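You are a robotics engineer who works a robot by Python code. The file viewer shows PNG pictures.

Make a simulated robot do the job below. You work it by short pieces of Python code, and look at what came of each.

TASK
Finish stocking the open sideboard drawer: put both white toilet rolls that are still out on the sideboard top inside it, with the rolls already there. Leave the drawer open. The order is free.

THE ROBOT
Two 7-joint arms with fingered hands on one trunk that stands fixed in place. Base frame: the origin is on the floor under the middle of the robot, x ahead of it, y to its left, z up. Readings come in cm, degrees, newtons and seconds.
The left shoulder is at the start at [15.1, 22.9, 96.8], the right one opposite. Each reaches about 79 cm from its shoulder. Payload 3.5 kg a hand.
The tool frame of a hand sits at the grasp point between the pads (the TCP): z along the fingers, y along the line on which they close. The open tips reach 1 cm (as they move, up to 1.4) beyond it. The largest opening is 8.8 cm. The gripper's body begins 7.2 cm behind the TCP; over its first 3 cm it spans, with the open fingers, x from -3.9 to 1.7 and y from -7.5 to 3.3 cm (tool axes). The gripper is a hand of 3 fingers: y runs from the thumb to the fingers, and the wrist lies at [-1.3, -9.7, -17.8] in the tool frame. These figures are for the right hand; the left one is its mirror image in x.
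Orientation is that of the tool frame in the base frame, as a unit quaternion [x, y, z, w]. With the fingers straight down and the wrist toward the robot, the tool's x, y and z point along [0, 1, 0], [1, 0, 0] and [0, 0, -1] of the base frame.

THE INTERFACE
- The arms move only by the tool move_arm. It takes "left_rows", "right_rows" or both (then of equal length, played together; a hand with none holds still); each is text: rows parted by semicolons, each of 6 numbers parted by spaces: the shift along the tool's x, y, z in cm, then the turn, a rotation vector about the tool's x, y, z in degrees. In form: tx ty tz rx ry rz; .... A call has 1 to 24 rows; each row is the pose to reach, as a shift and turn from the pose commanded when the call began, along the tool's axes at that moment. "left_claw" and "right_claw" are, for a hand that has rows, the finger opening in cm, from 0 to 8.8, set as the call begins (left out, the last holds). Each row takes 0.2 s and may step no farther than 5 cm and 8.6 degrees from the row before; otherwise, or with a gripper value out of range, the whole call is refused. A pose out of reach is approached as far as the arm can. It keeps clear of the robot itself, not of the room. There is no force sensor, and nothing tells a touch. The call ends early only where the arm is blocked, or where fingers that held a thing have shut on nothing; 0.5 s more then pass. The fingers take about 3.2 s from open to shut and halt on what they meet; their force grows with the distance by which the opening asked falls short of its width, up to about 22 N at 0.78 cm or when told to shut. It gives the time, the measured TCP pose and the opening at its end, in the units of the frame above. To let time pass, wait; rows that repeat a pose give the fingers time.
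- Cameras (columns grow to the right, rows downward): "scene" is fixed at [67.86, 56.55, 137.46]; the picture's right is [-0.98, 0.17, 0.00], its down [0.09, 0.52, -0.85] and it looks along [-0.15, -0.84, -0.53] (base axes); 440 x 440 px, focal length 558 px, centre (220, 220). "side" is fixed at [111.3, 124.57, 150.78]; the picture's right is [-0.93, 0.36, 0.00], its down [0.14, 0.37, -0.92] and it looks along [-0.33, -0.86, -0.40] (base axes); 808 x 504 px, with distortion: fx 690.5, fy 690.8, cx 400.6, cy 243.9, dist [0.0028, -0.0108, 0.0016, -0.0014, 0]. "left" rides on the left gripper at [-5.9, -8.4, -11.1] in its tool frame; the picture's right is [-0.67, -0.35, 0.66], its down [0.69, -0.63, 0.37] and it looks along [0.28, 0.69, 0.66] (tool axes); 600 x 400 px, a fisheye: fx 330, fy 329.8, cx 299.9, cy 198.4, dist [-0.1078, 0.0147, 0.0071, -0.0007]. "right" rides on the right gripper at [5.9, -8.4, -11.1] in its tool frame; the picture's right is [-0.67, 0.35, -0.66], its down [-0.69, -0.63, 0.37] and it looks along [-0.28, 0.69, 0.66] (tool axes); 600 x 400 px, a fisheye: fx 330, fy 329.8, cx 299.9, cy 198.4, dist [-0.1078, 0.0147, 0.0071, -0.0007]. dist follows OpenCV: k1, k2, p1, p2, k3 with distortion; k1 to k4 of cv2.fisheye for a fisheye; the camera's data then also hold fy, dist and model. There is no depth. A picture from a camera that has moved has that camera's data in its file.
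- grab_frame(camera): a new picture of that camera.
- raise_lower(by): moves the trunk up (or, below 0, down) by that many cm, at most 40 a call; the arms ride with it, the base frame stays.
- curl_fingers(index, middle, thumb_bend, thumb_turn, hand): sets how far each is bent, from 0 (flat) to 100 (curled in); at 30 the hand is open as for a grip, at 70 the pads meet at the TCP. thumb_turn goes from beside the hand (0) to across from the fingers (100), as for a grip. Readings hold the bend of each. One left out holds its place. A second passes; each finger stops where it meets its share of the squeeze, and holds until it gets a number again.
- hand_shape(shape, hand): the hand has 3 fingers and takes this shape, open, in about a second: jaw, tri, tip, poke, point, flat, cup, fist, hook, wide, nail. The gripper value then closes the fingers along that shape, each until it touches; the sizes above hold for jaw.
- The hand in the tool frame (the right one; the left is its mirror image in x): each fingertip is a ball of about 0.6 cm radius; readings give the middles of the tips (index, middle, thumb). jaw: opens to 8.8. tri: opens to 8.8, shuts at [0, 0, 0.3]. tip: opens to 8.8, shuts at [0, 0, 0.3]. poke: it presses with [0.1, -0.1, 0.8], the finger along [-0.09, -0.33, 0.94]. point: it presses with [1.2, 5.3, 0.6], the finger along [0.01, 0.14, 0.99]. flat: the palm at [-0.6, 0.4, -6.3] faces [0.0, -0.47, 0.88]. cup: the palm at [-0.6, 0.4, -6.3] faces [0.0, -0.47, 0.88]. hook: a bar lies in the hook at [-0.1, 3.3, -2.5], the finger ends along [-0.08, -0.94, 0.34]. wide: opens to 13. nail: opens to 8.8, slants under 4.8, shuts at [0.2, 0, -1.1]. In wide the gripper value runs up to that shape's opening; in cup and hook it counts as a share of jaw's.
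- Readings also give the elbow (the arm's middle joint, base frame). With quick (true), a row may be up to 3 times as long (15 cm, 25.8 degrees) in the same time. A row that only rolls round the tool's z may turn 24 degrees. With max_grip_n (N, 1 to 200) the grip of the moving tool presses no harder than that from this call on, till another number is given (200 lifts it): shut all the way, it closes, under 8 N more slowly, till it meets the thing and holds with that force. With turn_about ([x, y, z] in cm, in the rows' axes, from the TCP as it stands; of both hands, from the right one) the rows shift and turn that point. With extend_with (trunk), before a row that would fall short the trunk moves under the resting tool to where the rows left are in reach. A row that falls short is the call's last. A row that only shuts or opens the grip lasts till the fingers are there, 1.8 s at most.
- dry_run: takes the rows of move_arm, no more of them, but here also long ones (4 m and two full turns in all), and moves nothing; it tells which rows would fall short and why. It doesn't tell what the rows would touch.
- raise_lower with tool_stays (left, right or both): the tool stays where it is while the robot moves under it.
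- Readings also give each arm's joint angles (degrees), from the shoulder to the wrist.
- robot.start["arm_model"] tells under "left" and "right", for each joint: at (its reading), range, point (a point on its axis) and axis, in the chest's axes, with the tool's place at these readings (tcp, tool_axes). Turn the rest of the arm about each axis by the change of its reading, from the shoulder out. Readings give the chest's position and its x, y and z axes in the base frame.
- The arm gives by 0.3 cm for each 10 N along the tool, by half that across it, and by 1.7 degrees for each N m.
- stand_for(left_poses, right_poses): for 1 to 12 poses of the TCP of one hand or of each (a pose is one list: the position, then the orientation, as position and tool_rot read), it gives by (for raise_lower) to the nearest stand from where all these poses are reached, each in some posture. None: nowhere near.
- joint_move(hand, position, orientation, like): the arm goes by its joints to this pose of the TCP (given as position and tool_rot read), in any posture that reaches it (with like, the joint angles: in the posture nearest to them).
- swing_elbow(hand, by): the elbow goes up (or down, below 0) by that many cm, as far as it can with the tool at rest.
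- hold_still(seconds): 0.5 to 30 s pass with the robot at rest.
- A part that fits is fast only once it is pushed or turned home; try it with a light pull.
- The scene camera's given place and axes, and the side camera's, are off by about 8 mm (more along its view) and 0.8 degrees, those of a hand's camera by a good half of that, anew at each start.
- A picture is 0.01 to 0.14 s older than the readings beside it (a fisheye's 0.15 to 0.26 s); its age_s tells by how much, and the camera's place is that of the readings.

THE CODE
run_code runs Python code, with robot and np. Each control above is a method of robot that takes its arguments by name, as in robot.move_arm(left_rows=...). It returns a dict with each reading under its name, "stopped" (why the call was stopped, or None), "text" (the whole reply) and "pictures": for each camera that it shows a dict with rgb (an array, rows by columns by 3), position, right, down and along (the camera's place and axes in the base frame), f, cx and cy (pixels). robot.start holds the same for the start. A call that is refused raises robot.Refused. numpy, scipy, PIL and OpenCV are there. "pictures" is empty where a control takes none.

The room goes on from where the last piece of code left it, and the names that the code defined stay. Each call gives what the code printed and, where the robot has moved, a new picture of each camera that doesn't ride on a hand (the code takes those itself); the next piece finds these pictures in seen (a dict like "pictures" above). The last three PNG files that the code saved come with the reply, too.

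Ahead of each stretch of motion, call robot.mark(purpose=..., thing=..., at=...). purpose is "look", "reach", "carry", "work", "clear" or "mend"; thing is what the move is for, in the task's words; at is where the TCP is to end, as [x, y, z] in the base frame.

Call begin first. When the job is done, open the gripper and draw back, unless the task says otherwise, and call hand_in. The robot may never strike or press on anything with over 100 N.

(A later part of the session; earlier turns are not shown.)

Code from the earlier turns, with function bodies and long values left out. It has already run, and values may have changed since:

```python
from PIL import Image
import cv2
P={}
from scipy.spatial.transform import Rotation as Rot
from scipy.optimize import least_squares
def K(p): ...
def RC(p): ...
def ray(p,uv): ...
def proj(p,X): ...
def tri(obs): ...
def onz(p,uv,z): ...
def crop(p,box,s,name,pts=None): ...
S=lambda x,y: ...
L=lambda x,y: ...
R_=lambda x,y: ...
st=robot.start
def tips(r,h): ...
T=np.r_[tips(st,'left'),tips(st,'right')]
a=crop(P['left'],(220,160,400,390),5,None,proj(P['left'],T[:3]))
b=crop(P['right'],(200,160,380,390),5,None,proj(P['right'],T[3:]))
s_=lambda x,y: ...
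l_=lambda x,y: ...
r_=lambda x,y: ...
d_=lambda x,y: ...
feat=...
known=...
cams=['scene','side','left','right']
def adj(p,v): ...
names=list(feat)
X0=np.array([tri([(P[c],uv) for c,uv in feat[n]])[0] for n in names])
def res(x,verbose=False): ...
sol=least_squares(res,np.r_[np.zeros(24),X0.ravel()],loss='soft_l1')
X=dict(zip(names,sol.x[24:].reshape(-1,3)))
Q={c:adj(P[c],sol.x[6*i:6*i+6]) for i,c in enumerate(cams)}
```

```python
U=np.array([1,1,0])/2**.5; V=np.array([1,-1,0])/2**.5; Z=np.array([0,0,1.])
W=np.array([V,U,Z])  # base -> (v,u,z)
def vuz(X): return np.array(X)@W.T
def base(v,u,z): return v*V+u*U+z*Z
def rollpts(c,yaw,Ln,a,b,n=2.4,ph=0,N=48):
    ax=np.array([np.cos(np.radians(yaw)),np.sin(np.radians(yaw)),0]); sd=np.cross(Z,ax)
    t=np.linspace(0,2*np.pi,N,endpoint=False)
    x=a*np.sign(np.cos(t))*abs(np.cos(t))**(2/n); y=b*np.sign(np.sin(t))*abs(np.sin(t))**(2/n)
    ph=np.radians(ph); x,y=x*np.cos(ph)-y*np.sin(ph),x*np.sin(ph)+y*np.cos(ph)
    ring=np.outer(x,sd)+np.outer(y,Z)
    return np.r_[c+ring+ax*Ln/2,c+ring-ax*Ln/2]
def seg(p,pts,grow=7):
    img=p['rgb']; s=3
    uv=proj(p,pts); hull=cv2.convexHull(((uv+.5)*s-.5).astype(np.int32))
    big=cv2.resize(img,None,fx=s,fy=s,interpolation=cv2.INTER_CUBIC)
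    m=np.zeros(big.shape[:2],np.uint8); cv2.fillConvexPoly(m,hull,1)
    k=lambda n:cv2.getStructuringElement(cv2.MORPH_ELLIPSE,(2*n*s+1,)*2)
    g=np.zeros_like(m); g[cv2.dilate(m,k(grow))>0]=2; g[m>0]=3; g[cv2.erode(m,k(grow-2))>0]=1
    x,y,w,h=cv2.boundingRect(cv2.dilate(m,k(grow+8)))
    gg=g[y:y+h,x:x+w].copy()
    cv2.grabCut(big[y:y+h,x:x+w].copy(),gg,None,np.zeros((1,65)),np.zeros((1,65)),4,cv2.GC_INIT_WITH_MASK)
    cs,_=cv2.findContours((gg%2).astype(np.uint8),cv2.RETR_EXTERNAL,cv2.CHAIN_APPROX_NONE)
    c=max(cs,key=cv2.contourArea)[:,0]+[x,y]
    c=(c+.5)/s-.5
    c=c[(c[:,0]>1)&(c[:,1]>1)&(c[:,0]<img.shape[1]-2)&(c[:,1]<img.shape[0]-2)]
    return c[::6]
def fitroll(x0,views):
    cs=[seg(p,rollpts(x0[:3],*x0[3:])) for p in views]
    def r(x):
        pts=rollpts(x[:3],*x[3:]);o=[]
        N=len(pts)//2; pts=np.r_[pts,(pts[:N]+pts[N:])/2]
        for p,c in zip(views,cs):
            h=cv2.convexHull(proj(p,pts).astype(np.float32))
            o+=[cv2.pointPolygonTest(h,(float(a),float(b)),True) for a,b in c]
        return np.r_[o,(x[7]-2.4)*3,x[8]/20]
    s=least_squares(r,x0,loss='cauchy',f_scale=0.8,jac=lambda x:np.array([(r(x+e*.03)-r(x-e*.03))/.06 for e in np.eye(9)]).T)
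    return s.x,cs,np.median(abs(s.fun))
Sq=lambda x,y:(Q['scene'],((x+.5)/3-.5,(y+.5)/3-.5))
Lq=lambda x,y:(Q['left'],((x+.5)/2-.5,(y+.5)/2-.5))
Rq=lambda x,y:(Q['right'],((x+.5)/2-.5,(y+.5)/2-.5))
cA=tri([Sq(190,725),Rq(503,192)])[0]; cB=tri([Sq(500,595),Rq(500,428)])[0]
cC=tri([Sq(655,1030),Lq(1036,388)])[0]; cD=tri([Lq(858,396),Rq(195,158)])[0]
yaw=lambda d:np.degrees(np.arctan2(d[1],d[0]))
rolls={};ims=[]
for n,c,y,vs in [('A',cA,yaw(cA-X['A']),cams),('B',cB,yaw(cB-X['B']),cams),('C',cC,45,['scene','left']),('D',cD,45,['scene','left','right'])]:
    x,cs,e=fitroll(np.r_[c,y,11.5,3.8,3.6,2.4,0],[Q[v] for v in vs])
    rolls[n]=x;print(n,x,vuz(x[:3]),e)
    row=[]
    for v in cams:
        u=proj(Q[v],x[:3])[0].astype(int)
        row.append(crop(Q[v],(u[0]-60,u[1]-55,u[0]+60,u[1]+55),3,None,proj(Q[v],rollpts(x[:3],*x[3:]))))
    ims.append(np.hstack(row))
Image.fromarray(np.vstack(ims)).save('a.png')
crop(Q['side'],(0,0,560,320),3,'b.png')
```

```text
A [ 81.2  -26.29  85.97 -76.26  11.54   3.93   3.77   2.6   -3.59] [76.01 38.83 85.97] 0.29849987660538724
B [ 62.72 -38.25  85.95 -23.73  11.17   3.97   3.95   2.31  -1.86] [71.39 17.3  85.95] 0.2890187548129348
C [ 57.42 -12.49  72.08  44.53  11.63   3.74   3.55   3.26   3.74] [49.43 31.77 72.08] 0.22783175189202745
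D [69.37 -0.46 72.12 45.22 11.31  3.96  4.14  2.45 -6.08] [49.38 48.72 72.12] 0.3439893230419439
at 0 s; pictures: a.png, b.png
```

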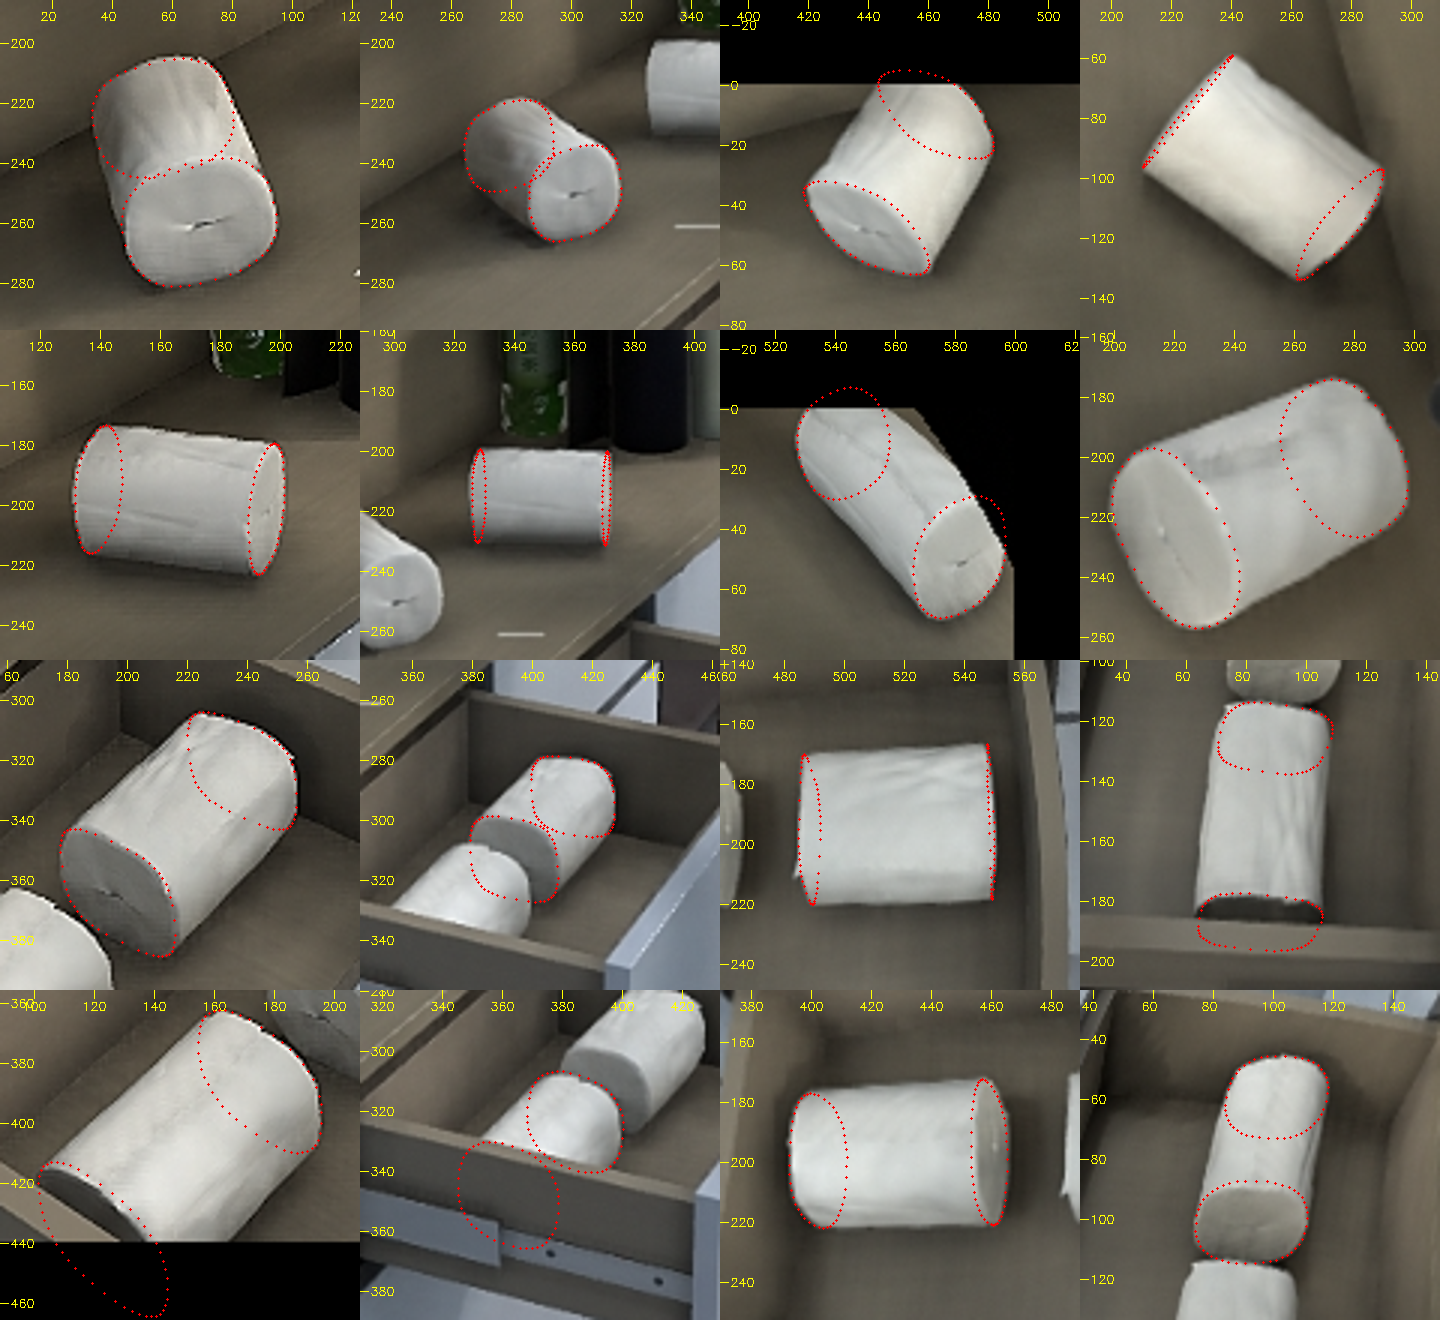

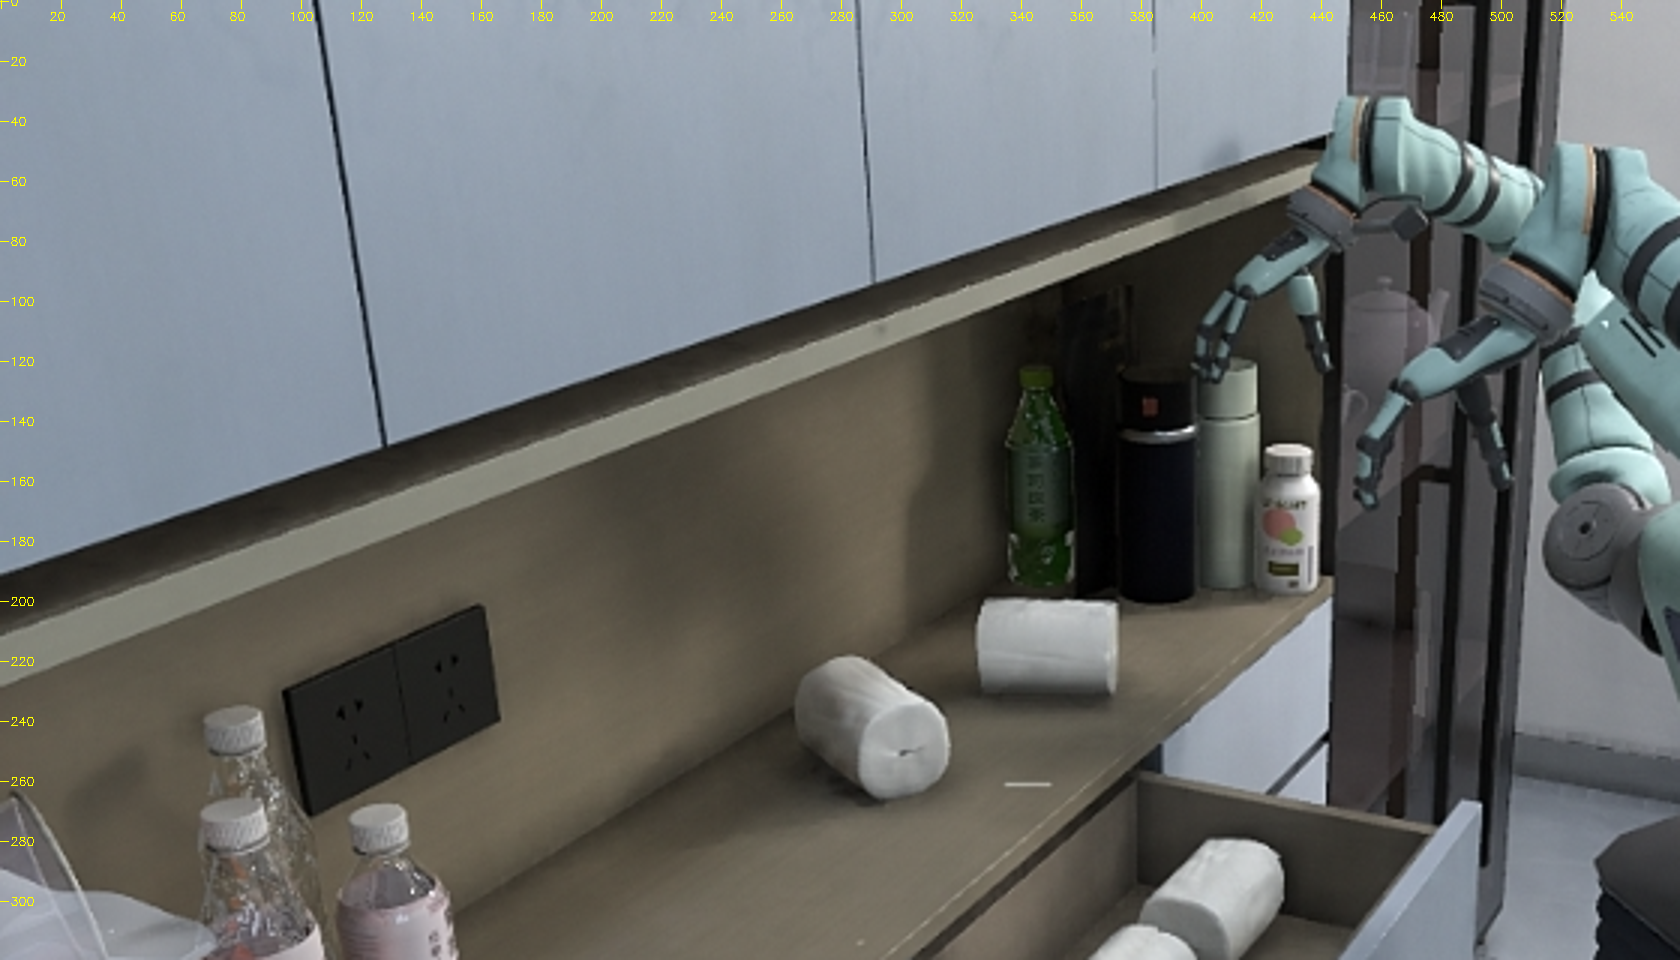

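```python
Dq=lambda x,y:(Q['side'],((x+.5)/3-.5,(y+.5)/3-.5))
def line_u(obs):
    A=[];b=[]
    for p,uv in obs:
        o,d=ray(p,uv);o=vuz(o)[[0,2]];d=vuz(d)[[0,2]];n=np.array([-d[1],d[0]])/np.linalg.norm(d);A.append(n);b.append(n@o)
    A=np.array(A);x=np.linalg.lstsq(A,b,rcond=None)[0];return x,A@x-b
print('shelf low',line_u([Dq(0,686),Dq(1000,300),Sq(0,175),Sq(660,6),Rq(940,0),Rq(1143,350),Lq(328,0)]))
print('door low',line_u([Dq(0,574),Dq(385,446),Dq(874,284),Sq(0,43),Rq(1112,0),Lq(270,0)]))
print('counter edge',line_u([Sq(0,1216),Sq(945,487),Rq(308,300),Lq(900,218)]))
print('wall',vuz(onz(*Sq(0,738),82.1)),vuz(onz(*Rq(600,290),82.1)),vuz(onz(*Dq(600,825),82.1)))
for n,o in [('black',Sq(712,512)),('white',Sq(895,510)),('green',Sq(570,475)),('pouch',Sq(605,492))]: print(n,vuz(onz(*o,82.1)))
for n in X: print(n,vuz(X[n]))
print(vuz(st['left_position']),vuz(st['right_position']))
```

```text
shelf low (array([ 59.38, 122.35]), array([-0.08, -0.14,  0.01,  0.22, -0.11, -0.06,  0.15]))
door low (array([ 59.08, 126.43]), array([-0.1 , -0.06,  0.01,  0.02, -0.21,  0.31]))
counter edge (array([59.34, 82.28]), array([ 0.32,  0.27,  0.15, -0.72]))
wall [89.45 42.46 82.1 ] [89.35 33.2  82.1 ] [89.65 55.74 82.1 ]
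black [71.44 -6.56 82.1 ]
white [ 60.38 -14.49  82.1 ]
green [84.22 -5.78 82.1 ]
pouch [80.11 -4.85 82.1 ]
stripa [65.2  36.75 82.05]
stripb [61.9  35.2  82.11]
dot [61.77 63.25 82.12]
A [71.25 41.78 85.73]
B [66.35 15.08 85.75]
fbt [60.04 23.57 77.94]
fbb [60.02 23.58 68.13]
nbt [60.   56.85 77.9 ]
pfo [30.96 20.27 80.04]
pfi [32.57 20.19 80.  ]
pno [31.13 60.37 79.99]
pni [32.7  60.42 80.01]
fft [34.33 23.42 77.87]
nft [34.39 57.   77.86]
ctr [ 59.14 -20.75  82.11]
[ 30.53  38.89 111.61] [ 55.56   6.6  109.85]
at 0 s; pictures: none, as the robot has not moved
```

```python
def toolview(p,r,h,x0,s=40):
    Rm=Rot.from_quat(r[h+'_tool_rot']);t=np.array(r[h+'_position'])
    ys=np.arange(-15,8,1/s);zs=np.arange(-24,3,1/s)
    Y,ZZ=np.meshgrid(ys,zs);pts=t+Rm.apply(np.c_[np.full(Y.size,x0),Y.ravel(),ZZ.ravel()])
    uv=proj(p,pts).reshape(*Y.shape,2).astype(np.float32)
    a=cv2.remap(p['rgb'],uv[...,0],uv[...,1],cv2.INTER_CUBIC)
    a=(255*(a/255.)**.7).astype(np.uint8)
    for y in range(-14,8,2):
        cv2.putText(a,str(y),(int((y+15)*s)-8,14),0,.45,(255,255,0),1)
        for z in range(-22,3,2):
            cv2.circle(a,(int((y+15)*s),int((z+24)*s)),2,(255,0,0),-1)
            if y==-14: cv2.putText(a,str(z),(2,int((z+24)*s)+4),0,.45,(255,255,0),1)
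    return a
Image.fromarray(np.hstack([toolview(Q['scene'],st,'right',0),toolview(Q['side'],st,'right',-1)])).save('a.png')
Image.fromarray(np.hstack([toolview(Q['scene'],st,'left',1.0),toolview(Q['side'],st,'right',5.9)])).save('b.png')
def ori(yaw,tx=0,ty=0):
    # yaw: heading of tool y in the base frame; tx, ty tilts about tool x, y
    y=np.array([np.cos(np.radians(yaw)),np.sin(np.radians(yaw)),0]);z=-Z
    return Rot.from_matrix(np.c_[np.cross(y,z),y,z])*Rot.from_euler('XY',[tx,ty],degrees=True)
def rows(p0,R0,poses):
    return '; '.join(' '.join('%.3f'%a for a in np.r_[R0.inv().apply(p-p0),(R0.inv()*R).as_rotvec(degrees=True)]) for p,R in poses)
p0=np.array(st['right_position']);R0=Rot.from_quat(st['right_tool_rot'])
gB=rolls['B'][:3]+[0,0,.4];gA=rolls['A'][:3]+[0,0,.4]
pl1=base(39.9,31.8,72.4);pl2=base(39.9,48.7,72.4)
seq=[(base(57,12,97),ori(30)),(gB+8*Z,ori(66.3)),(gB,ori(66.3)),(gB+5*Z,ori(66.3)),(base(53,26,91),ori(10)),(pl1+15*Z,ori(-45)),(pl1,ori(-45)),(pl1+15*Z,ori(-45)),
(gA+8*Z,ori(13.7)),(gA,ori(13.7)),(gA+5*Z,ori(13.7)),(pl2+15*Z,ori(-45)),(pl2,ori(-45)),(pl2+20*Z,ori(-45))]
d=robot.dry_run(right_rows=rows(p0,R0,seq));print({k:v for k,v in d.items()})
```

```text
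{'stopped': None, 'text': 'right hand would fall short: row 14 (row 14: the arm would meet the other arm; short by 3.0 cm and 0.0 degrees; the last pose is in reach with the trunk moved by 5.0 cm; with extend_with the robot looks for a place from which the rows are in reach)\nright fingertips at the last pose, as now bent (base frame): [[66.5, 3.0, 92.4], [65.6, 2.0, 92.3], [59.1, 9.7, 92.5]]', 'right hand would fall short': 'row 14 (row 14: the arm would meet the other arm; short by 3.0 cm and 0.0 degrees; the last pose is in reach with the trunk moved by 5.0 cm; with extend_with the robot looks for a place from which the rows are in reach)', 'right fingertips at the last pose, as now bent (base frame)': [[66.5, 3.0, 92.4], [65.6, 2.0, 92.3], [59.1, 9.7, 92.5]], 'pictures': {}}
at 0 s; pictures: scene, side, a.png, b.png
```

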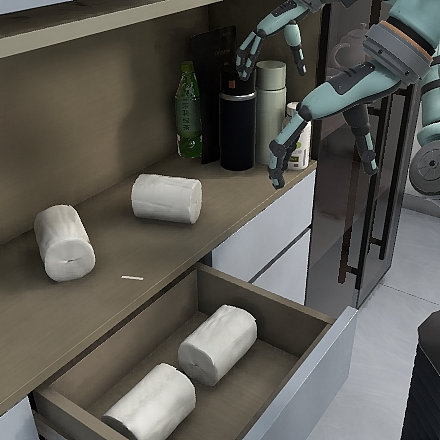

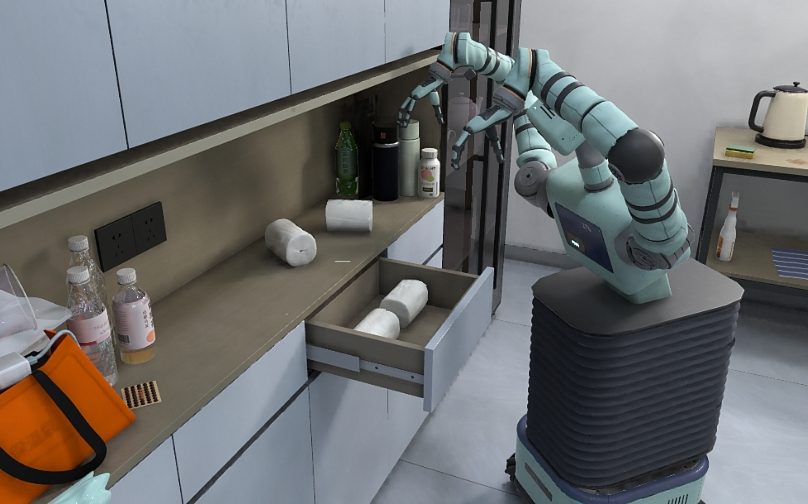

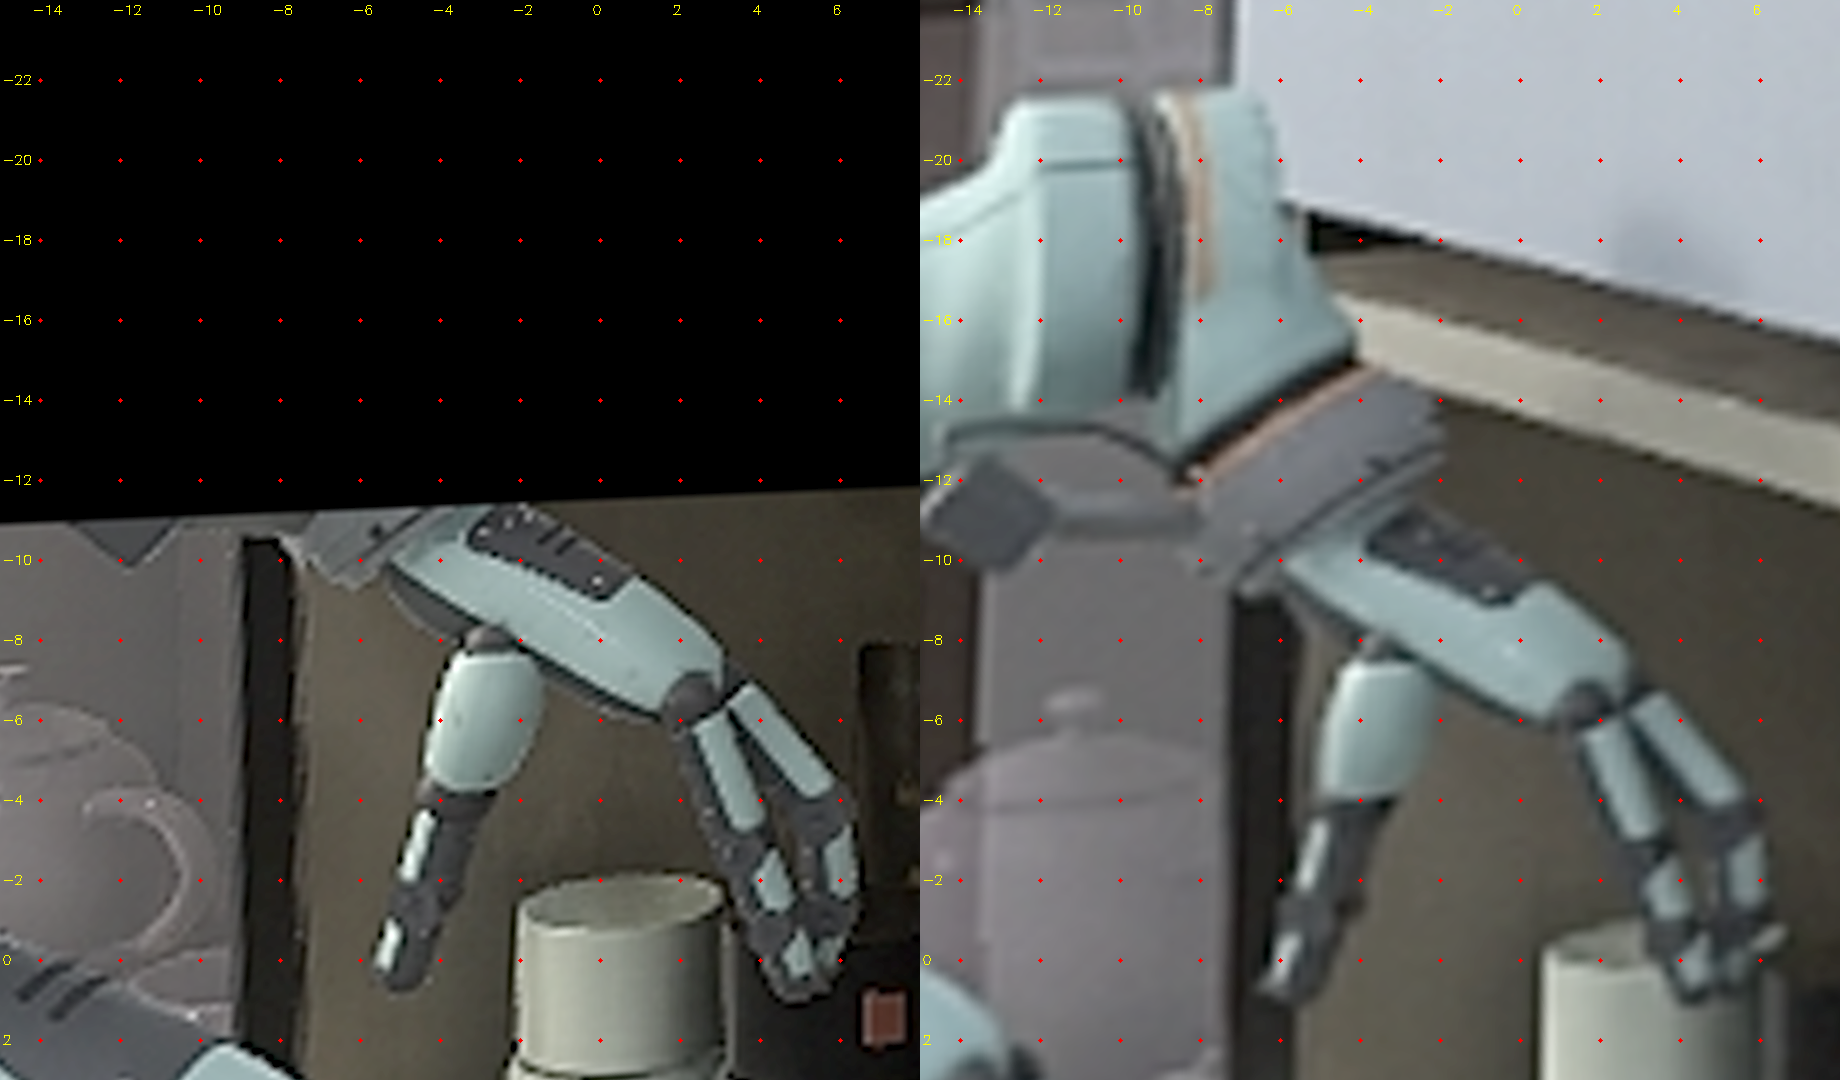

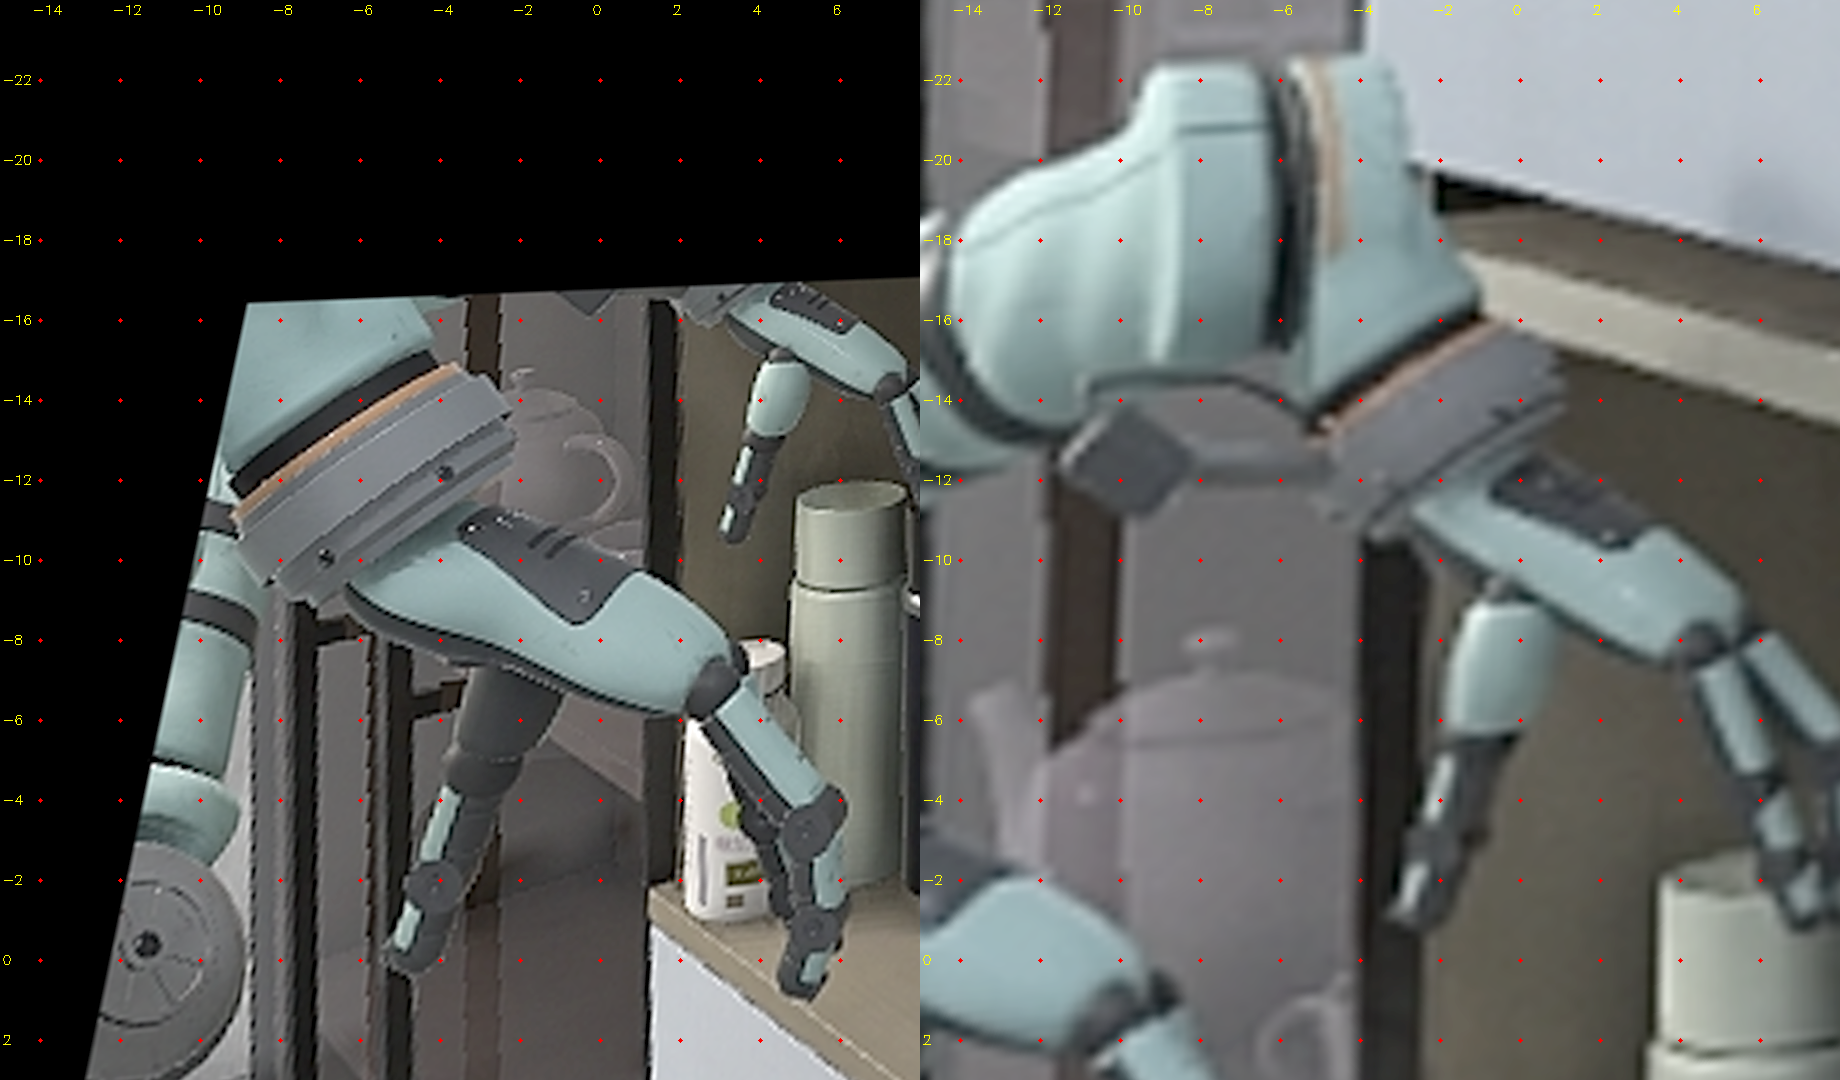

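```python
am=st['arm_model']['right']
def fk(q,r=st):
    Rm=np.eye(3);t=np.zeros(3);pts=[]
    for a,p,d in zip(am['axis'],am['point'],np.array(q)-am['at']):
        p=np.array(p);pts.append(Rm@p+t)
        Ri=Rot.from_rotvec(np.radians(d)*np.array(a)).as_matrix()
        t=t+Rm@(p-Ri@p);Rm=Rm@Ri
    C=np.array(r['chest axes']).T;c=np.array(r['chest position'])
    return c+C@(Rm@am['tcp']+t),Rot.from_matrix(C@Rm@np.array(am['tool_axes']).T),np.array(pts)@C.T+c
def ik(q,p,R,r=st):
    q=np.array(q,float)
    def e(q):
        a,b,_=fk(q,r);return np.r_[a-p,(b*R.inv()).as_rotvec()*20]
    for i in range(6):
        e0=e(q);J=np.array([(e(q+d*.1)-e0)/.1 for d in np.eye(7)]).T
        q-=J.T@np.linalg.solve(J@J.T+1e-4*np.eye(6),e0)
    return q
hand=[([-1.3,-9.7,-17.8],4.8),([-1.3,-5.5,-12],3.7),([6.2,-9.3,-12.3],2),([-.5,0,-8],2.2),([0,-5,.1],.7),([.5,4.9,.2],.6),([-.9,5,.3],.6),([-1.3,5.3,-3.3],.8)]
boxes={'upper':([59,-25,122.3],[90,150,200]),'counter':([59.2,-25,0],[90,150,82.1]),'wall':([89.4,-25,0],[95,150,200]),'bottles':([63,-21,82],[89,-5,106]),'pouch':([76,-21,82],[84,-4.5,112]),'white':([59,-21,82],[66,-13,97]),'tall':([57,-90,0],[90,-20.7,200]),'panel':([31,20.2,63],[32.7,60.4,80]),'lefthand':([25,33,110.5],[36,45,135])}
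def clear(poses,r):
    q=r['right_joint angles'];best={}
    for i,(p,R) in enumerate(poses):
        q=ik(q,p,R,r);_,_,J=fk(q,r)
        sp=[(p+R.apply(c),ra,'h%d'%k) for k,(c,ra) in enumerate(hand)]+[(J[3]+(J[5]-J[3])*s,6-1.8*s,'fore%.1f'%s) for s in np.linspace(0,.9,7)]
        for c,ra,n in sp:
            c=vuz(c)
            for b,(lo,hi) in boxes.items():
                d=np.linalg.norm(c-np.clip(c,lo,hi))-ra
                if b not in best or d<best[b][0]: best[b]=(round(float(d),1),i,n)
    print(best,'\nq',q,'elbow',vuz(J[3]))
def bez(C,s):
    C=np.array(C,float)
    while len(C)>1: C=C[:-1]*(1-s)+C[1:]*s
    return C[0]
def path(C,step=3.5,turn=7.5,n=None):
    # C: control points (v,u,z,yaw); eased rows along a Bezier curve
    ss=np.linspace(0,1,300);B=np.array([bez(C,s) for s in ss]);D=np.diff(B,axis=0)
    cost=np.r_[0,np.cumsum(np.maximum(np.linalg.norm(D[:,:3],axis=1)/step,abs(D[:,3])/turn))]
    n=n or int(np.ceil(cost[-1]+1.5))
    w=np.ones(n);w[0]=w[-1]=.45;w[1]=w[-2]=.8
    out=[bez(C,np.interp(c,cost,ss)) for c in np.cumsum(w)/w.sum()*cost[-1]]
    return [(base(*o[:3]),ori(o[3])) for o in out]
cur=dict(p=p0,R=R0,r=st)
def go(poses,**k):
    r=robot.move_arm(right_rows=rows(cur['p'],cur['R'],poses),**k)
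    cur.update(p=poses[-1][0],R=poses[-1][1],r=r)
    print(r['stopped'],r['time'],'tcp',vuz(r['right_position']),'aim',vuz(cur['p']),'rot err',(Rot.from_quat(r['right_tool_rot'])*cur['R'].inv()).as_rotvec(degrees=True),'w',r['right_gripper_width'],'elbow',vuz(r['right_elbow']),r['right_joint angles'],r['chest position'])
    return r
b=vuz(rolls['B'][:3]);axB=np.array([np.cos(np.radians(21.3)),np.sin(np.radians(21.3)),0])
preB=b-1.5*axB+[0,0,6.6]
s0=vuz(p0)
pa=path([[*s0,0],[54,8.5,97,12],[56,12,92.5,40],[*preB,66.3]])
for p,R in pa: print(vuz(p))
clear(pa,st)
print(robot.dry_run(right_rows=rows(p0,R0,pa))['text'])
```

```text
[ 55.39   6.82 108.41]
[ 55.18   7.29 105.85]
[ 55.13   8.04 102.68]
[55.48  9.   99.7 ]
[56.27  9.99 97.45]
[57.44 11.   95.77]
[59.   12.03 94.53]
[60.96 13.1  93.63]
[63.33 14.21 93.03]
[66.17 15.37 92.68]
[68.61 16.28 92.56]
[70.   16.76 92.55]
{'upper': (3.0, 0, 'h1'), 'counter': (9.6, 11, 'h6'), 'wall': (9.9, 11, 'h0'), 'bottles': (-4.7, 11, 'fore0.3'), 'pouch': (4.8, 11, 'fore0.6'), 'white': (-2.7, 11, 'fore0.0'), 'tall': (-2.1, 8, 'fore0.0'), 'panel': (29.6, 5, 'h5'), 'lefthand': (27.9, 0, 'h2')} 
q [  93.03   84.17  -41.23   69.65  154.4  -110.96  -14.53] elbow [ 56.93 -11.39  99.09]
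every row is in reach
right fingertips at the last pose, as now bent (base frame): [[62.8, -33.0, 92.6], [64.1, -33.5, 92.5], [59.3, -42.3, 92.7]]
at 0 s; pictures: scene, side
```

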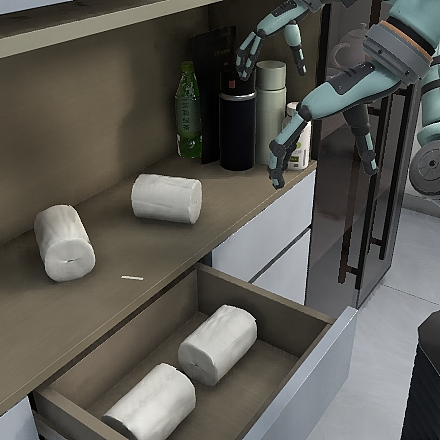

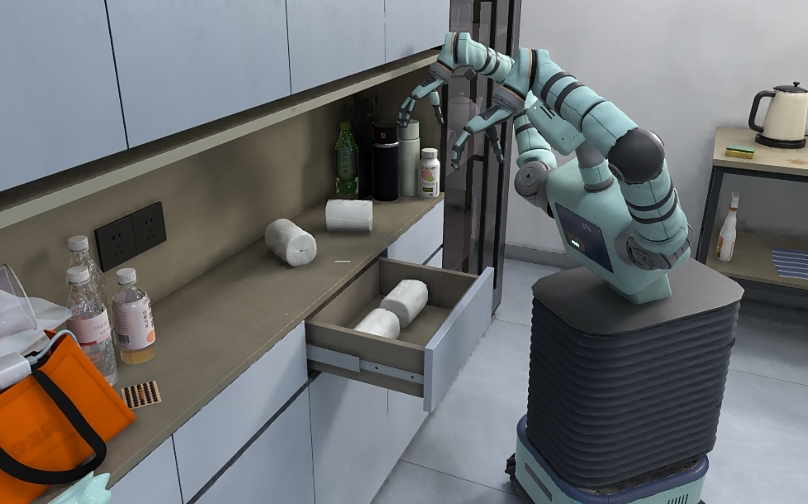

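```python
for n,o in [('black top',[Sq(712,200),Dq(1155,372)]),('black ring',[Sq(712,281),Dq(1157,428)]),('mint top',[Sq(813,195),Dq(1227,364)]),('white top',[Sq(888,318),Dq(1288,450)]),('green top',[Sq(561,188),Dq(1036,370)]),('pouch tr',[Sq(708,80),Dq(1132,285)])]:
    x,e=tri(o);print(n,vuz(x),e)
cyl={'black':(72.5,-10.3,4,106),'mint':(68.5,-17,3.5,106),'white':(61.7,-17.5,3.3,97.5),'green':(85.5,-9,3.2,105)}
_,_,J=fk(st['right_joint angles']);print(vuz(J))
def family(p,R):
    out=[];rng=np.random.default_rng(0);lo,hi=np.array(am['range']).T
    for i in range(40):
        def e(q):
            a,b,_=fk(q);return np.r_[a-p,(b*R.inv()).as_rotvec()*20]
        q0=np.clip(np.array([93,84,-41,70,140,-100,0])+rng.normal(0,1,7)*[40,30,60,10,40,20,80],lo+1,hi-1)
        s=least_squares(e,q0,bounds=(lo,hi),max_nfev=60)
        if s.cost<1e-2: out.append(s.x)
    out.sort(key=lambda q:q[2])
    for q in out[::3]: print(q.round(),vuz(fk(q)[2][3]))
print('B 66');family(base(*b)+Z,ori(66.3))
print('B -114');family(base(*b)+Z,ori(66.3-180))
```

```text
black top [ 73.68  -9.67 104.22] [array([0.1, 0.2]), array([-0.1, -0.2])]
black ring [72.95 -8.58 98.98] [array([-0.1, -0.3]), array([0.1, 0.2])]
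mint top [ 67.75 -13.31 104.71] [array([-0. , -0.2]), array([0. , 0.1])]
white top [ 61.4  -13.45  97.02] [array([0.1, 0.1]), array([-0.1, -0.1])]
green top [ 85.38  -7.56 103.73] [array([0.1, 0.4]), array([-0.1, -0.3])]
pouch tr [ 80.75 -19.59 109.9 ] [array([-0. , -0.8]), array([0. , 0.6])]
[[ 21.39  -3.06  93.72]
 [ 27.37  -6.16  93.94]
 [ 30.16 -12.33  99.91]
 [ 37.95 -24.67 115.39]
 [ 42.41 -18.21 120.9 ]
 [ 49.37  -1.47 127.9 ]
 [ 51.71   0.88 123.51]]
B 66
[108.  88. -78.  70. 161. -91. -35.] [ 56.33 -11.91 101.82]
[  90.   84.  -48.   69.  152. -100.  -26.] [ 57.02 -11.66  97.96]
[  78.   75.  -21.   69.  143. -114.  -14.] [ 57.44 -10.11  93.34]
[  75.   68.   -7.   69.  139. -127.   -5.] [57.44 -7.93 90.5 ]
[  74.   64.   -2.   69.  138. -133.   -1.] [57.34 -6.94 89.44]
[  76.   55.   12.   68.  140. -154.   13.] [56.81 -3.36 87.19]
B -114
[ 150.   56. -147.   71.  153. -114.  170.] [ 50.98   3.24 112.91]
[ 150.   56. -147.   71.  153. -114.  170.] [ 50.98   3.24 112.91]
[ 150.   56. -147.   71.  153. -114.  170.] [ 50.99   3.24 112.9 ]
[ 150.   56. -146.   71. -103.  114.  -85.] [ 51.1    3.12 112.79]
[ 149.   57. -145.   71.  153. -115.  171.] [ 51.24   2.98 112.66]
[ 149.   57. -144.   71.  152. -116.  172.] [ 51.45   2.76 112.45]
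[ 149.   58. -143.   71.  152. -116.  172.] [ 51.54   2.61 112.4 ]
[ 123.   68.  -92.   72.  158. -164. -149.] [ 56.15  -0.86 104.14]
[  98.    8.   46.   71.  -12. -163.  132.] [44.88 18.27 87.63]
[ 110.    0.   69.   72.  -58. -129.  106.] [41.28 21.42 92.  ]
at 0 s; pictures: none, as the robot has not moved
```

```python
AX=np.array(am['axis']);PT=np.array(am['point']);AT=np.array(am['at']);LO,HI=np.array(am['range']).T
KK=[np.array([[0,-a[2],a[1]],[a[2],0,-a[0]],[-a[1],a[0],0]]) for a in AX/np.linalg.norm(AX,axis=1)[:,None]];K2=[k@k for k in KK]
TA=np.array(am['tool_axes']).T
def fk2(q,r=st):
    Rm=np.array(r['chest axes']).T;t=np.array(r['chest position'],float);pts=[];axs=[]
    for i,d in enumerate(np.radians(q-AT)):
        pts.append(Rm@PT[i]+t);axs.append(Rm@AX[i])
        Ri=np.eye(3)+np.sin(d)*KK[i]+(1-np.cos(d))*K2[i]
        t=t+Rm@(PT[i]-Ri@PT[i]);Rm=Rm@Ri
    p=Rm@am['tcp']+t;pts=np.array(pts);axs=np.array(axs)
    return p,Rm@TA,pts,np.r_[np.cross(axs,p-pts).T,20*axs.T]
def ik(q,p,R,r=st):
    q=np.array(q,float);Rm=R.as_matrix()
    for i in range(25):
        a,M,_,J=fk2(q,r);e=np.r_[p-a,20*Rot.from_matrix(Rm@M.T).as_rotvec()]
        if np.linalg.norm(e)<.01:break
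        d=np.degrees(J.T@np.linalg.solve(J@J.T+.3*np.eye(6),e));q+=d*min(1,15/abs(d).max())
    return q
cyl={'black':(73.3,-9.3,3.9,104.5),'mint':(67.75,-13.3,3.3,105),'white':(61.5,-13.45,2.8,97.2),'green':(85.4,-7.5,3.2,104)}
boxes.pop('bottles',0);boxes.pop('white',0);boxes['tall']=([58.5,-90,0],[90,-20.7,200]);boxes['pouch']=([78,-21,82],[84,-4.5,111])
def dists(q,r=st):
    p,M,J,_=fk2(q,r)
    c=vuz([p+M@c for c,_ in hand]+[J[3]+(J[5]-J[3])*s for s in np.linspace(0,.9,7)]);ra=np.r_[[a for _,a in hand],6-1.8*np.linspace(0,.9,7)]
    o={n:(np.linalg.norm(c-np.clip(c,lo,hi),axis=1)-ra).min() for n,(lo,hi) in boxes.items()}
    for n,(v,u,rr,zt) in cyl.items(): o[n]=(np.hypot(np.maximum(np.hypot(c[:,0]-v,c[:,1]-u)-rr,0),np.maximum(c[:,2]-zt,0))-ra).min()
    return o
def selfm(q,p,R,r=st):
    q=ik(q,p,R,r);out=[q]
    for sg in (1,-1):
        qq=q.copy();prev=None
        for i in range(40):
            n=np.linalg.svd(fk2(qq,r)[3])[2][-1]
            n=n*np.sign(n[2])*sg if prev is None else n*np.sign(n@prev)
            prev=n;qq=ik(qq+5*n,p,R,r);out.append(qq)
    return [x for x in out if (x>LO+2).all() and (x<HI-2).all()]
def worst(q,r=st):
    o=dists(q,r);o.pop('counter');k=min(o,key=o.get);return round(float(o[k]),1),k
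for yw,q0 in [(66.3,[108,88,-78,70,161,-91,-35]),(-113.7,[149,58,-143,71,152,-116,172])]:
  for tx in [-10,0,10,20]:
    for ty in [-30,-15,0,15,30]:
        R=ori(yw,tx,ty);F=selfm(q0,base(*b)+Z,R)
        if not F: print(yw,tx,ty,'none');continue
        q=max(F,key=lambda q:worst(q)[0])
        print(yw,tx,ty,'wrist',vuz(fk2(q)[2][5]).round(),'best',worst(q),q.round(),'elbow',vuz(fk2(q)[2][3]).round())
```

```text
66.3 -10 -30 wrist [ 69.   3. 101.] best (2.8, 'white') [  59.   43.   32.   98.  111. -128.  -16.] elbow [53. -5. 78.]
66.3 -10 -15 wrist [ 73.   4. 103.] best (5.0, 'black') [  70.   41.   35.   85.  131. -161.   11.] elbow [54. -0. 81.]
66.3 -10 0 wrist [ 77.   6. 103.] best (3.9, 'white') [  74.   49.   25.   68.  143. -161.   17.] elbow [56. -2. 85.]
66.3 -10 15 wrist [ 81.   8. 102.] best (3.1, 'white') [  82.   56.    8.   48.  156. -160.   17.] elbow [57. -2. 90.]
66.3 -10 30 none
66.3 0 -30 wrist [ 68.   5. 103.] best (6.3, 'white') [  66.   39.   32.   98.  113. -151.   -5.] elbow [53. -1. 79.]
66.3 0 -15 wrist [ 72.   7. 104.] best (4.8, 'white') [  71.   45.   26.   85.  131. -162.   13.] elbow [55. -1. 83.]
66.3 0 0 wrist [ 76.   9. 105.] best (3.3, 'white') [  76.   53.   15.   68.  143. -162.   20.] elbow [57. -2. 87.]
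66.3 0 15 wrist [ 80.  10. 104.] best (3.4, 'white') [  86.   58.   -2.   48.  156. -162.   20.] elbow [57. -2. 92.]
66.3 0 30 none
66.3 10 -30 wrist [ 67.   8. 104.] best (5.8, 'white') [  68.   41.   25.   98.  116. -159.    1.] elbow [54. -1. 80.]
66.3 10 -15 wrist [ 71.  10. 106.] best (4.1, 'tall') [ 157.   87. -142.   85.  156.  -62.  -52.] elbow [ 53. -12. 110.]
66.3 10 0 wrist [ 75.  12. 106.] best (2.7, 'white') [  80.   57.    3.   68.  142. -159.   19.] elbow [57. -3. 89.]
66.3 10 15 wrist [ 79.  13. 105.] best (3.9, 'white') [  90.   60.  -14.   48.  155. -161.   21.] elbow [58. -1. 93.]
66.3 10 30 none
66.3 20 -30 wrist [ 65.  11. 105.] best (4.3, 'white') [  69.   46.   16.   97.  117. -161.    4.] elbow [55. -2. 82.]
66.3 20 -15 wrist [ 69.  13. 107.] best (6.1, 'tall') [ 156.   82. -141.   84.  149.  -67.  -44.] elbow [ 53. -10. 111.]
66.3 20 0 wrist [ 74.  15. 107.] best (5.5, 'mint') [ 140.   78. -122.   68.  161.  -90.  -33.] elbow [ 55.  -7. 108.]
66.3 20 15 wrist [ 78.  16. 106.] best (4.7, 'white') [  96.   61.  -28.   47.  155. -160.   22.] elbow [57. -1. 95.]
66.3 20 30 none
-113.7 -10 -30 none
-113.7 -10 -15 none
-113.7 -10 0 none
-113.7 -10 15 none
-113.7 -10 30 none
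-113.7 0 -30 none
-113.7 0 -15 none
-113.7 0 0 none
-113.7 0 15 none
-113.7 0 30 none
-113.7 10 -30 none
-113.7 10 -15 none
-113.7 10 0 wrist [ 68.  23. 106.] best (5.9, 'upper') [ 150.   64. -140.   73.  151. -111.  168.] elbow [ 52.  -1. 112.]
-113.7 10 15 none
-113.7 10 30 none
-113.7 20 -30 none
-113.7 20 -15 none
-113.7 20 0 wrist [ 69.  20. 107.] best (7.1, 'upper') [ 144.   74. -126.   75.  148. -112.  169.] elbow [ 54.  -5. 110.]
-113.7 20 15 none
-113.7 20 30 none
at 0 s; pictures: none, as the robot has not moved
```

```python
def path(C,step=3.5,turn=7.5,n=None):
    C=[list(c)+[0]*(6-len(c)) for c in C]
    ss=np.linspace(0,1,300);B=np.array([bez(C,s) for s in ss]);D=np.diff(B,axis=0)
    cost=np.r_[0,np.cumsum(np.maximum(np.linalg.norm(D[:,:3],axis=1)/step,np.linalg.norm(D[:,3:],axis=1)/turn))]
    n=n or max(4,int(np.ceil(cost[-1]+1.5)))
    w=np.ones(n);w[0]=w[-1]=.45;w[1]=w[-2]=.8
    out=[bez(C,np.interp(c,cost,ss)) for c in np.cumsum(w)/w.sum()*cost[-1]]
    return [(base(*o[:3]),ori(*o[3:])) for o in out]
def sim(poses,q,r=st,every=2):
    for i,(p,R) in enumerate(poses):
        q=ik(q,p,R,r)
        if i%every==0 or i==len(poses)-1: print(i,vuz(p).round(1),q.round(),vuz(fk2(q,r)[2][3]).round(),worst(q,r))
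    return q
a=vuz(rolls['A'][:3]);axA=np.array([np.cos(np.radians(-31.3)),np.sin(np.radians(-31.3)),0])
preA=a-1.0*axA+[0,0,6.6]
pa=path([[*s0,0],[52,15,98,0],[54,36,93,8],[*preA,13.7]])
q=sim(pa,st['right_joint angles'],every=1)
pb=path([[*preA,13.7],[*(a+Z),13.7]],step=1.5);q=sim(pb,q)
pc=path([[*(a+Z),13.7],[*(a+8*Z),13.7],[52,44,92,-25],[40,48.7,88,-45],[40,48.7,83,-45]]);q=sim(pc,q)
pd=path([[40,48.7,83,-45],[40,48.7,73,-45]],step=1.5);q=sim(pd,q)
print(robot.dry_run(right_rows=rows(p0,R0,pa+pb[-1:]))['text'])
print(robot.dry_run(right_rows=rows(p0,R0,pa[::3]+pb[-1:]+pc[::2]+pd[-1:]))['text'])
```

```text
0 [ 55.2   7.5 108.7] [ 61. 142.  -5. 107. 157. -88.  50.] [ 38. -24. 115.] (3.2, 'upper')
1 [ 54.7   9.2 106.7] [ 59. 141.  -4. 111. 153. -83.  52.] [ 39. -24. 116.] (4.4, 'upper')
2 [ 54.3  11.7 104.5] [ 53. 141.  -0. 114. 149. -77.  54.] [ 39. -23. 116.] (5.8, 'upper')
3 [ 54.1  14.4 102.5] [ 45. 142.   5. 115. 145. -71.  55.] [ 40. -21. 117.] (6.0, 'upper')
4 [ 54.3  17.2 100.7] [ 36. 144.  10. 114. 142. -65.  55.] [ 41. -18. 118.] (6.3, 'upper')
5 [54.7 20.1 99.1] [ 26. 147.  15. 112. 140. -59.  55.] [ 41. -15. 119.] (6.4, 'upper')
6 [55.4 23.1 97.7] [ 17. 150.  20. 108. 139. -54.  53.] [ 42. -12. 119.] (6.4, 'upper')
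7 [56.6 26.  96.5] [  9. 153.  24. 103. 139. -51.  50.] [ 43.  -9. 119.] (6.3, 'upper')
8 [58.1 28.8 95.4] [  1. 155.  28.  96. 140. -49.  46.] [ 44.  -6. 118.] (6.0, 'upper')
9 [60.  31.4 94.6] [ -8. 158.  32.  88. 142. -48.  41.] [ 45.  -3. 117.] (5.9, 'upper')
10 [62.3 33.7 93.9] [-16. 160.  36.  78. 145. -50.  35.] [ 46.  -1. 115.] (5.9, 'upper')
11 [65.  35.7 93.3] [-24. 163.  41.  66. 149. -53.  28.] [ 47.   2. 113.] (6.2, 'upper')
12 [67.9 37.3 93. ] [-33. 166.  46.  51. 155. -58.  21.] [ 48.   4. 110.] (6.7, 'upper')
13 [71.1 38.4 92.7] [-45. 174.  53.  25. 163. -69.  12.] [ 48.   9. 105.] (7.0, 'upper')
14 [73.7 39.1 92.6] [-51. 179.  47.  10. 177. -74.   5.] [ 47.  11. 102.] (8.1, 'upper')
15 [75.2 39.3 92.6] [-44. 174.  34.  25. 183. -63.   1.] [ 48.   8. 105.] (8.8, 'upper')
0 [75.2 39.3 92. ] [-51. 179.  29.  10. 195. -72.   1.] [ 48.  10. 102.] (9.0, 'upper')
2 [75.6 39.1 89.8] [-52. 180.  17.  10. 207. -70.  -2.] [ 48.  10. 101.] (10.4, 'wall')
4 [75.9 38.9 87.5] [-54. 181.  10.  10. 214. -68.  -4.] [ 48.  10. 100.] (10.0, 'wall')
5 [76.  38.8 87. ] [-47. 181.   5.  25. 215. -58. -11.] [ 48.  10. 103.] (10.0, 'wall')
0 [75.6 38.9 88.4] [-53. 182.   4.  10. 219. -69.  -3.] [ 48.  11. 100.] (10.2, 'wall')
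2 [70.4 40.1 90.8] [-39. 188.  -3.  29. 216. -62.   7.] [ 44.  12. 106.] (8.9, 'upper')
4 [63.9 41.7 91.3] [-25. 198.  -9.  52. 214. -51.  19.] [ 37.  14. 111.] (8.5, 'upper')
6 [57.5 43.4 90.8] [-18. 211. -13.  60. 215. -53.  37.] [ 30.  16. 111.] (2.2, 'lefthand')
8 [51.1 45.2 89.7] [-16. 222. -15.  61. 217. -61.  57.] [ 25.  18. 109.] (-2.3, 'lefthand')
10 [45.  47.  87.8] [-16. 230. -16.  55. 220. -73.  79.] [ 22.  19. 107.] (-0.4, 'lefthand')
12 [40.4 48.6 84.4] [-22. 235. -17.  47. 222. -83.  97.] [ 21.  20. 104.] (2.4, 'lefthand')
13 [40.  48.7 83. ] [-23. 236. -17.  46. 222. -83.  99.] [ 21.  20. 103.] (3.0, 'panel')
0 [40.  48.7 82.4] [-23. 236. -17.  47. 221. -82.  99.] [ 21.  20. 103.] (2.6, 'panel')
2 [40.  48.7 80. ] [-25. 238. -18.  48. 221. -79.  99.] [ 21.  21. 102.] (1.6, 'panel')
4 [40.  48.7 77.3] [-28. 239. -19.  48. 220. -76.  99.] [ 21.  21. 100.] (1.6, 'panel')
6 [40.  48.7 74.7] [-31. 240. -20.  48. 219. -73. 100.] [21. 21. 99.] (1.6, 'panel')
8 [40.  48.7 73. ] [-34. 241. -20.  47. 218. -72. 101.] [21. 21. 98.] (1.6, 'panel')
right hand would fall short: row 11, 12, 13, 14, 15, 16, 17 (row 11: joint 2 at its end (1 is at the shoulder); short by 1.6 cm and 1.0 degrees; another posture of the arm reaches the last pose; with extend_with the robot looks for a place from which the rows are in reach)
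right fingertips at the last pose, as now bent (base frame): [[85.8, -24.8, 87.1], [86.3, -26.1, 87.0], [76.3, -27.6, 87.1]]
right hand would fall short: row 5, 6, 7, 8, 9, 10, 11, 12, 13, 14, 15 (row 5: joint 2 at its end (1 is at the shoulder); short by 7.8 cm and 3.0 degrees; another posture of the arm reaches the last pose; with extend_with the robot looks for a place from which the rows are in reach)
right fingertips at the last pose, as now bent (base frame): [[66.6, 3.0, 73.0], [65.7, 1.9, 72.9], [59.3, 9.6, 73.1]]
at 0 s; pictures: scene, side
```

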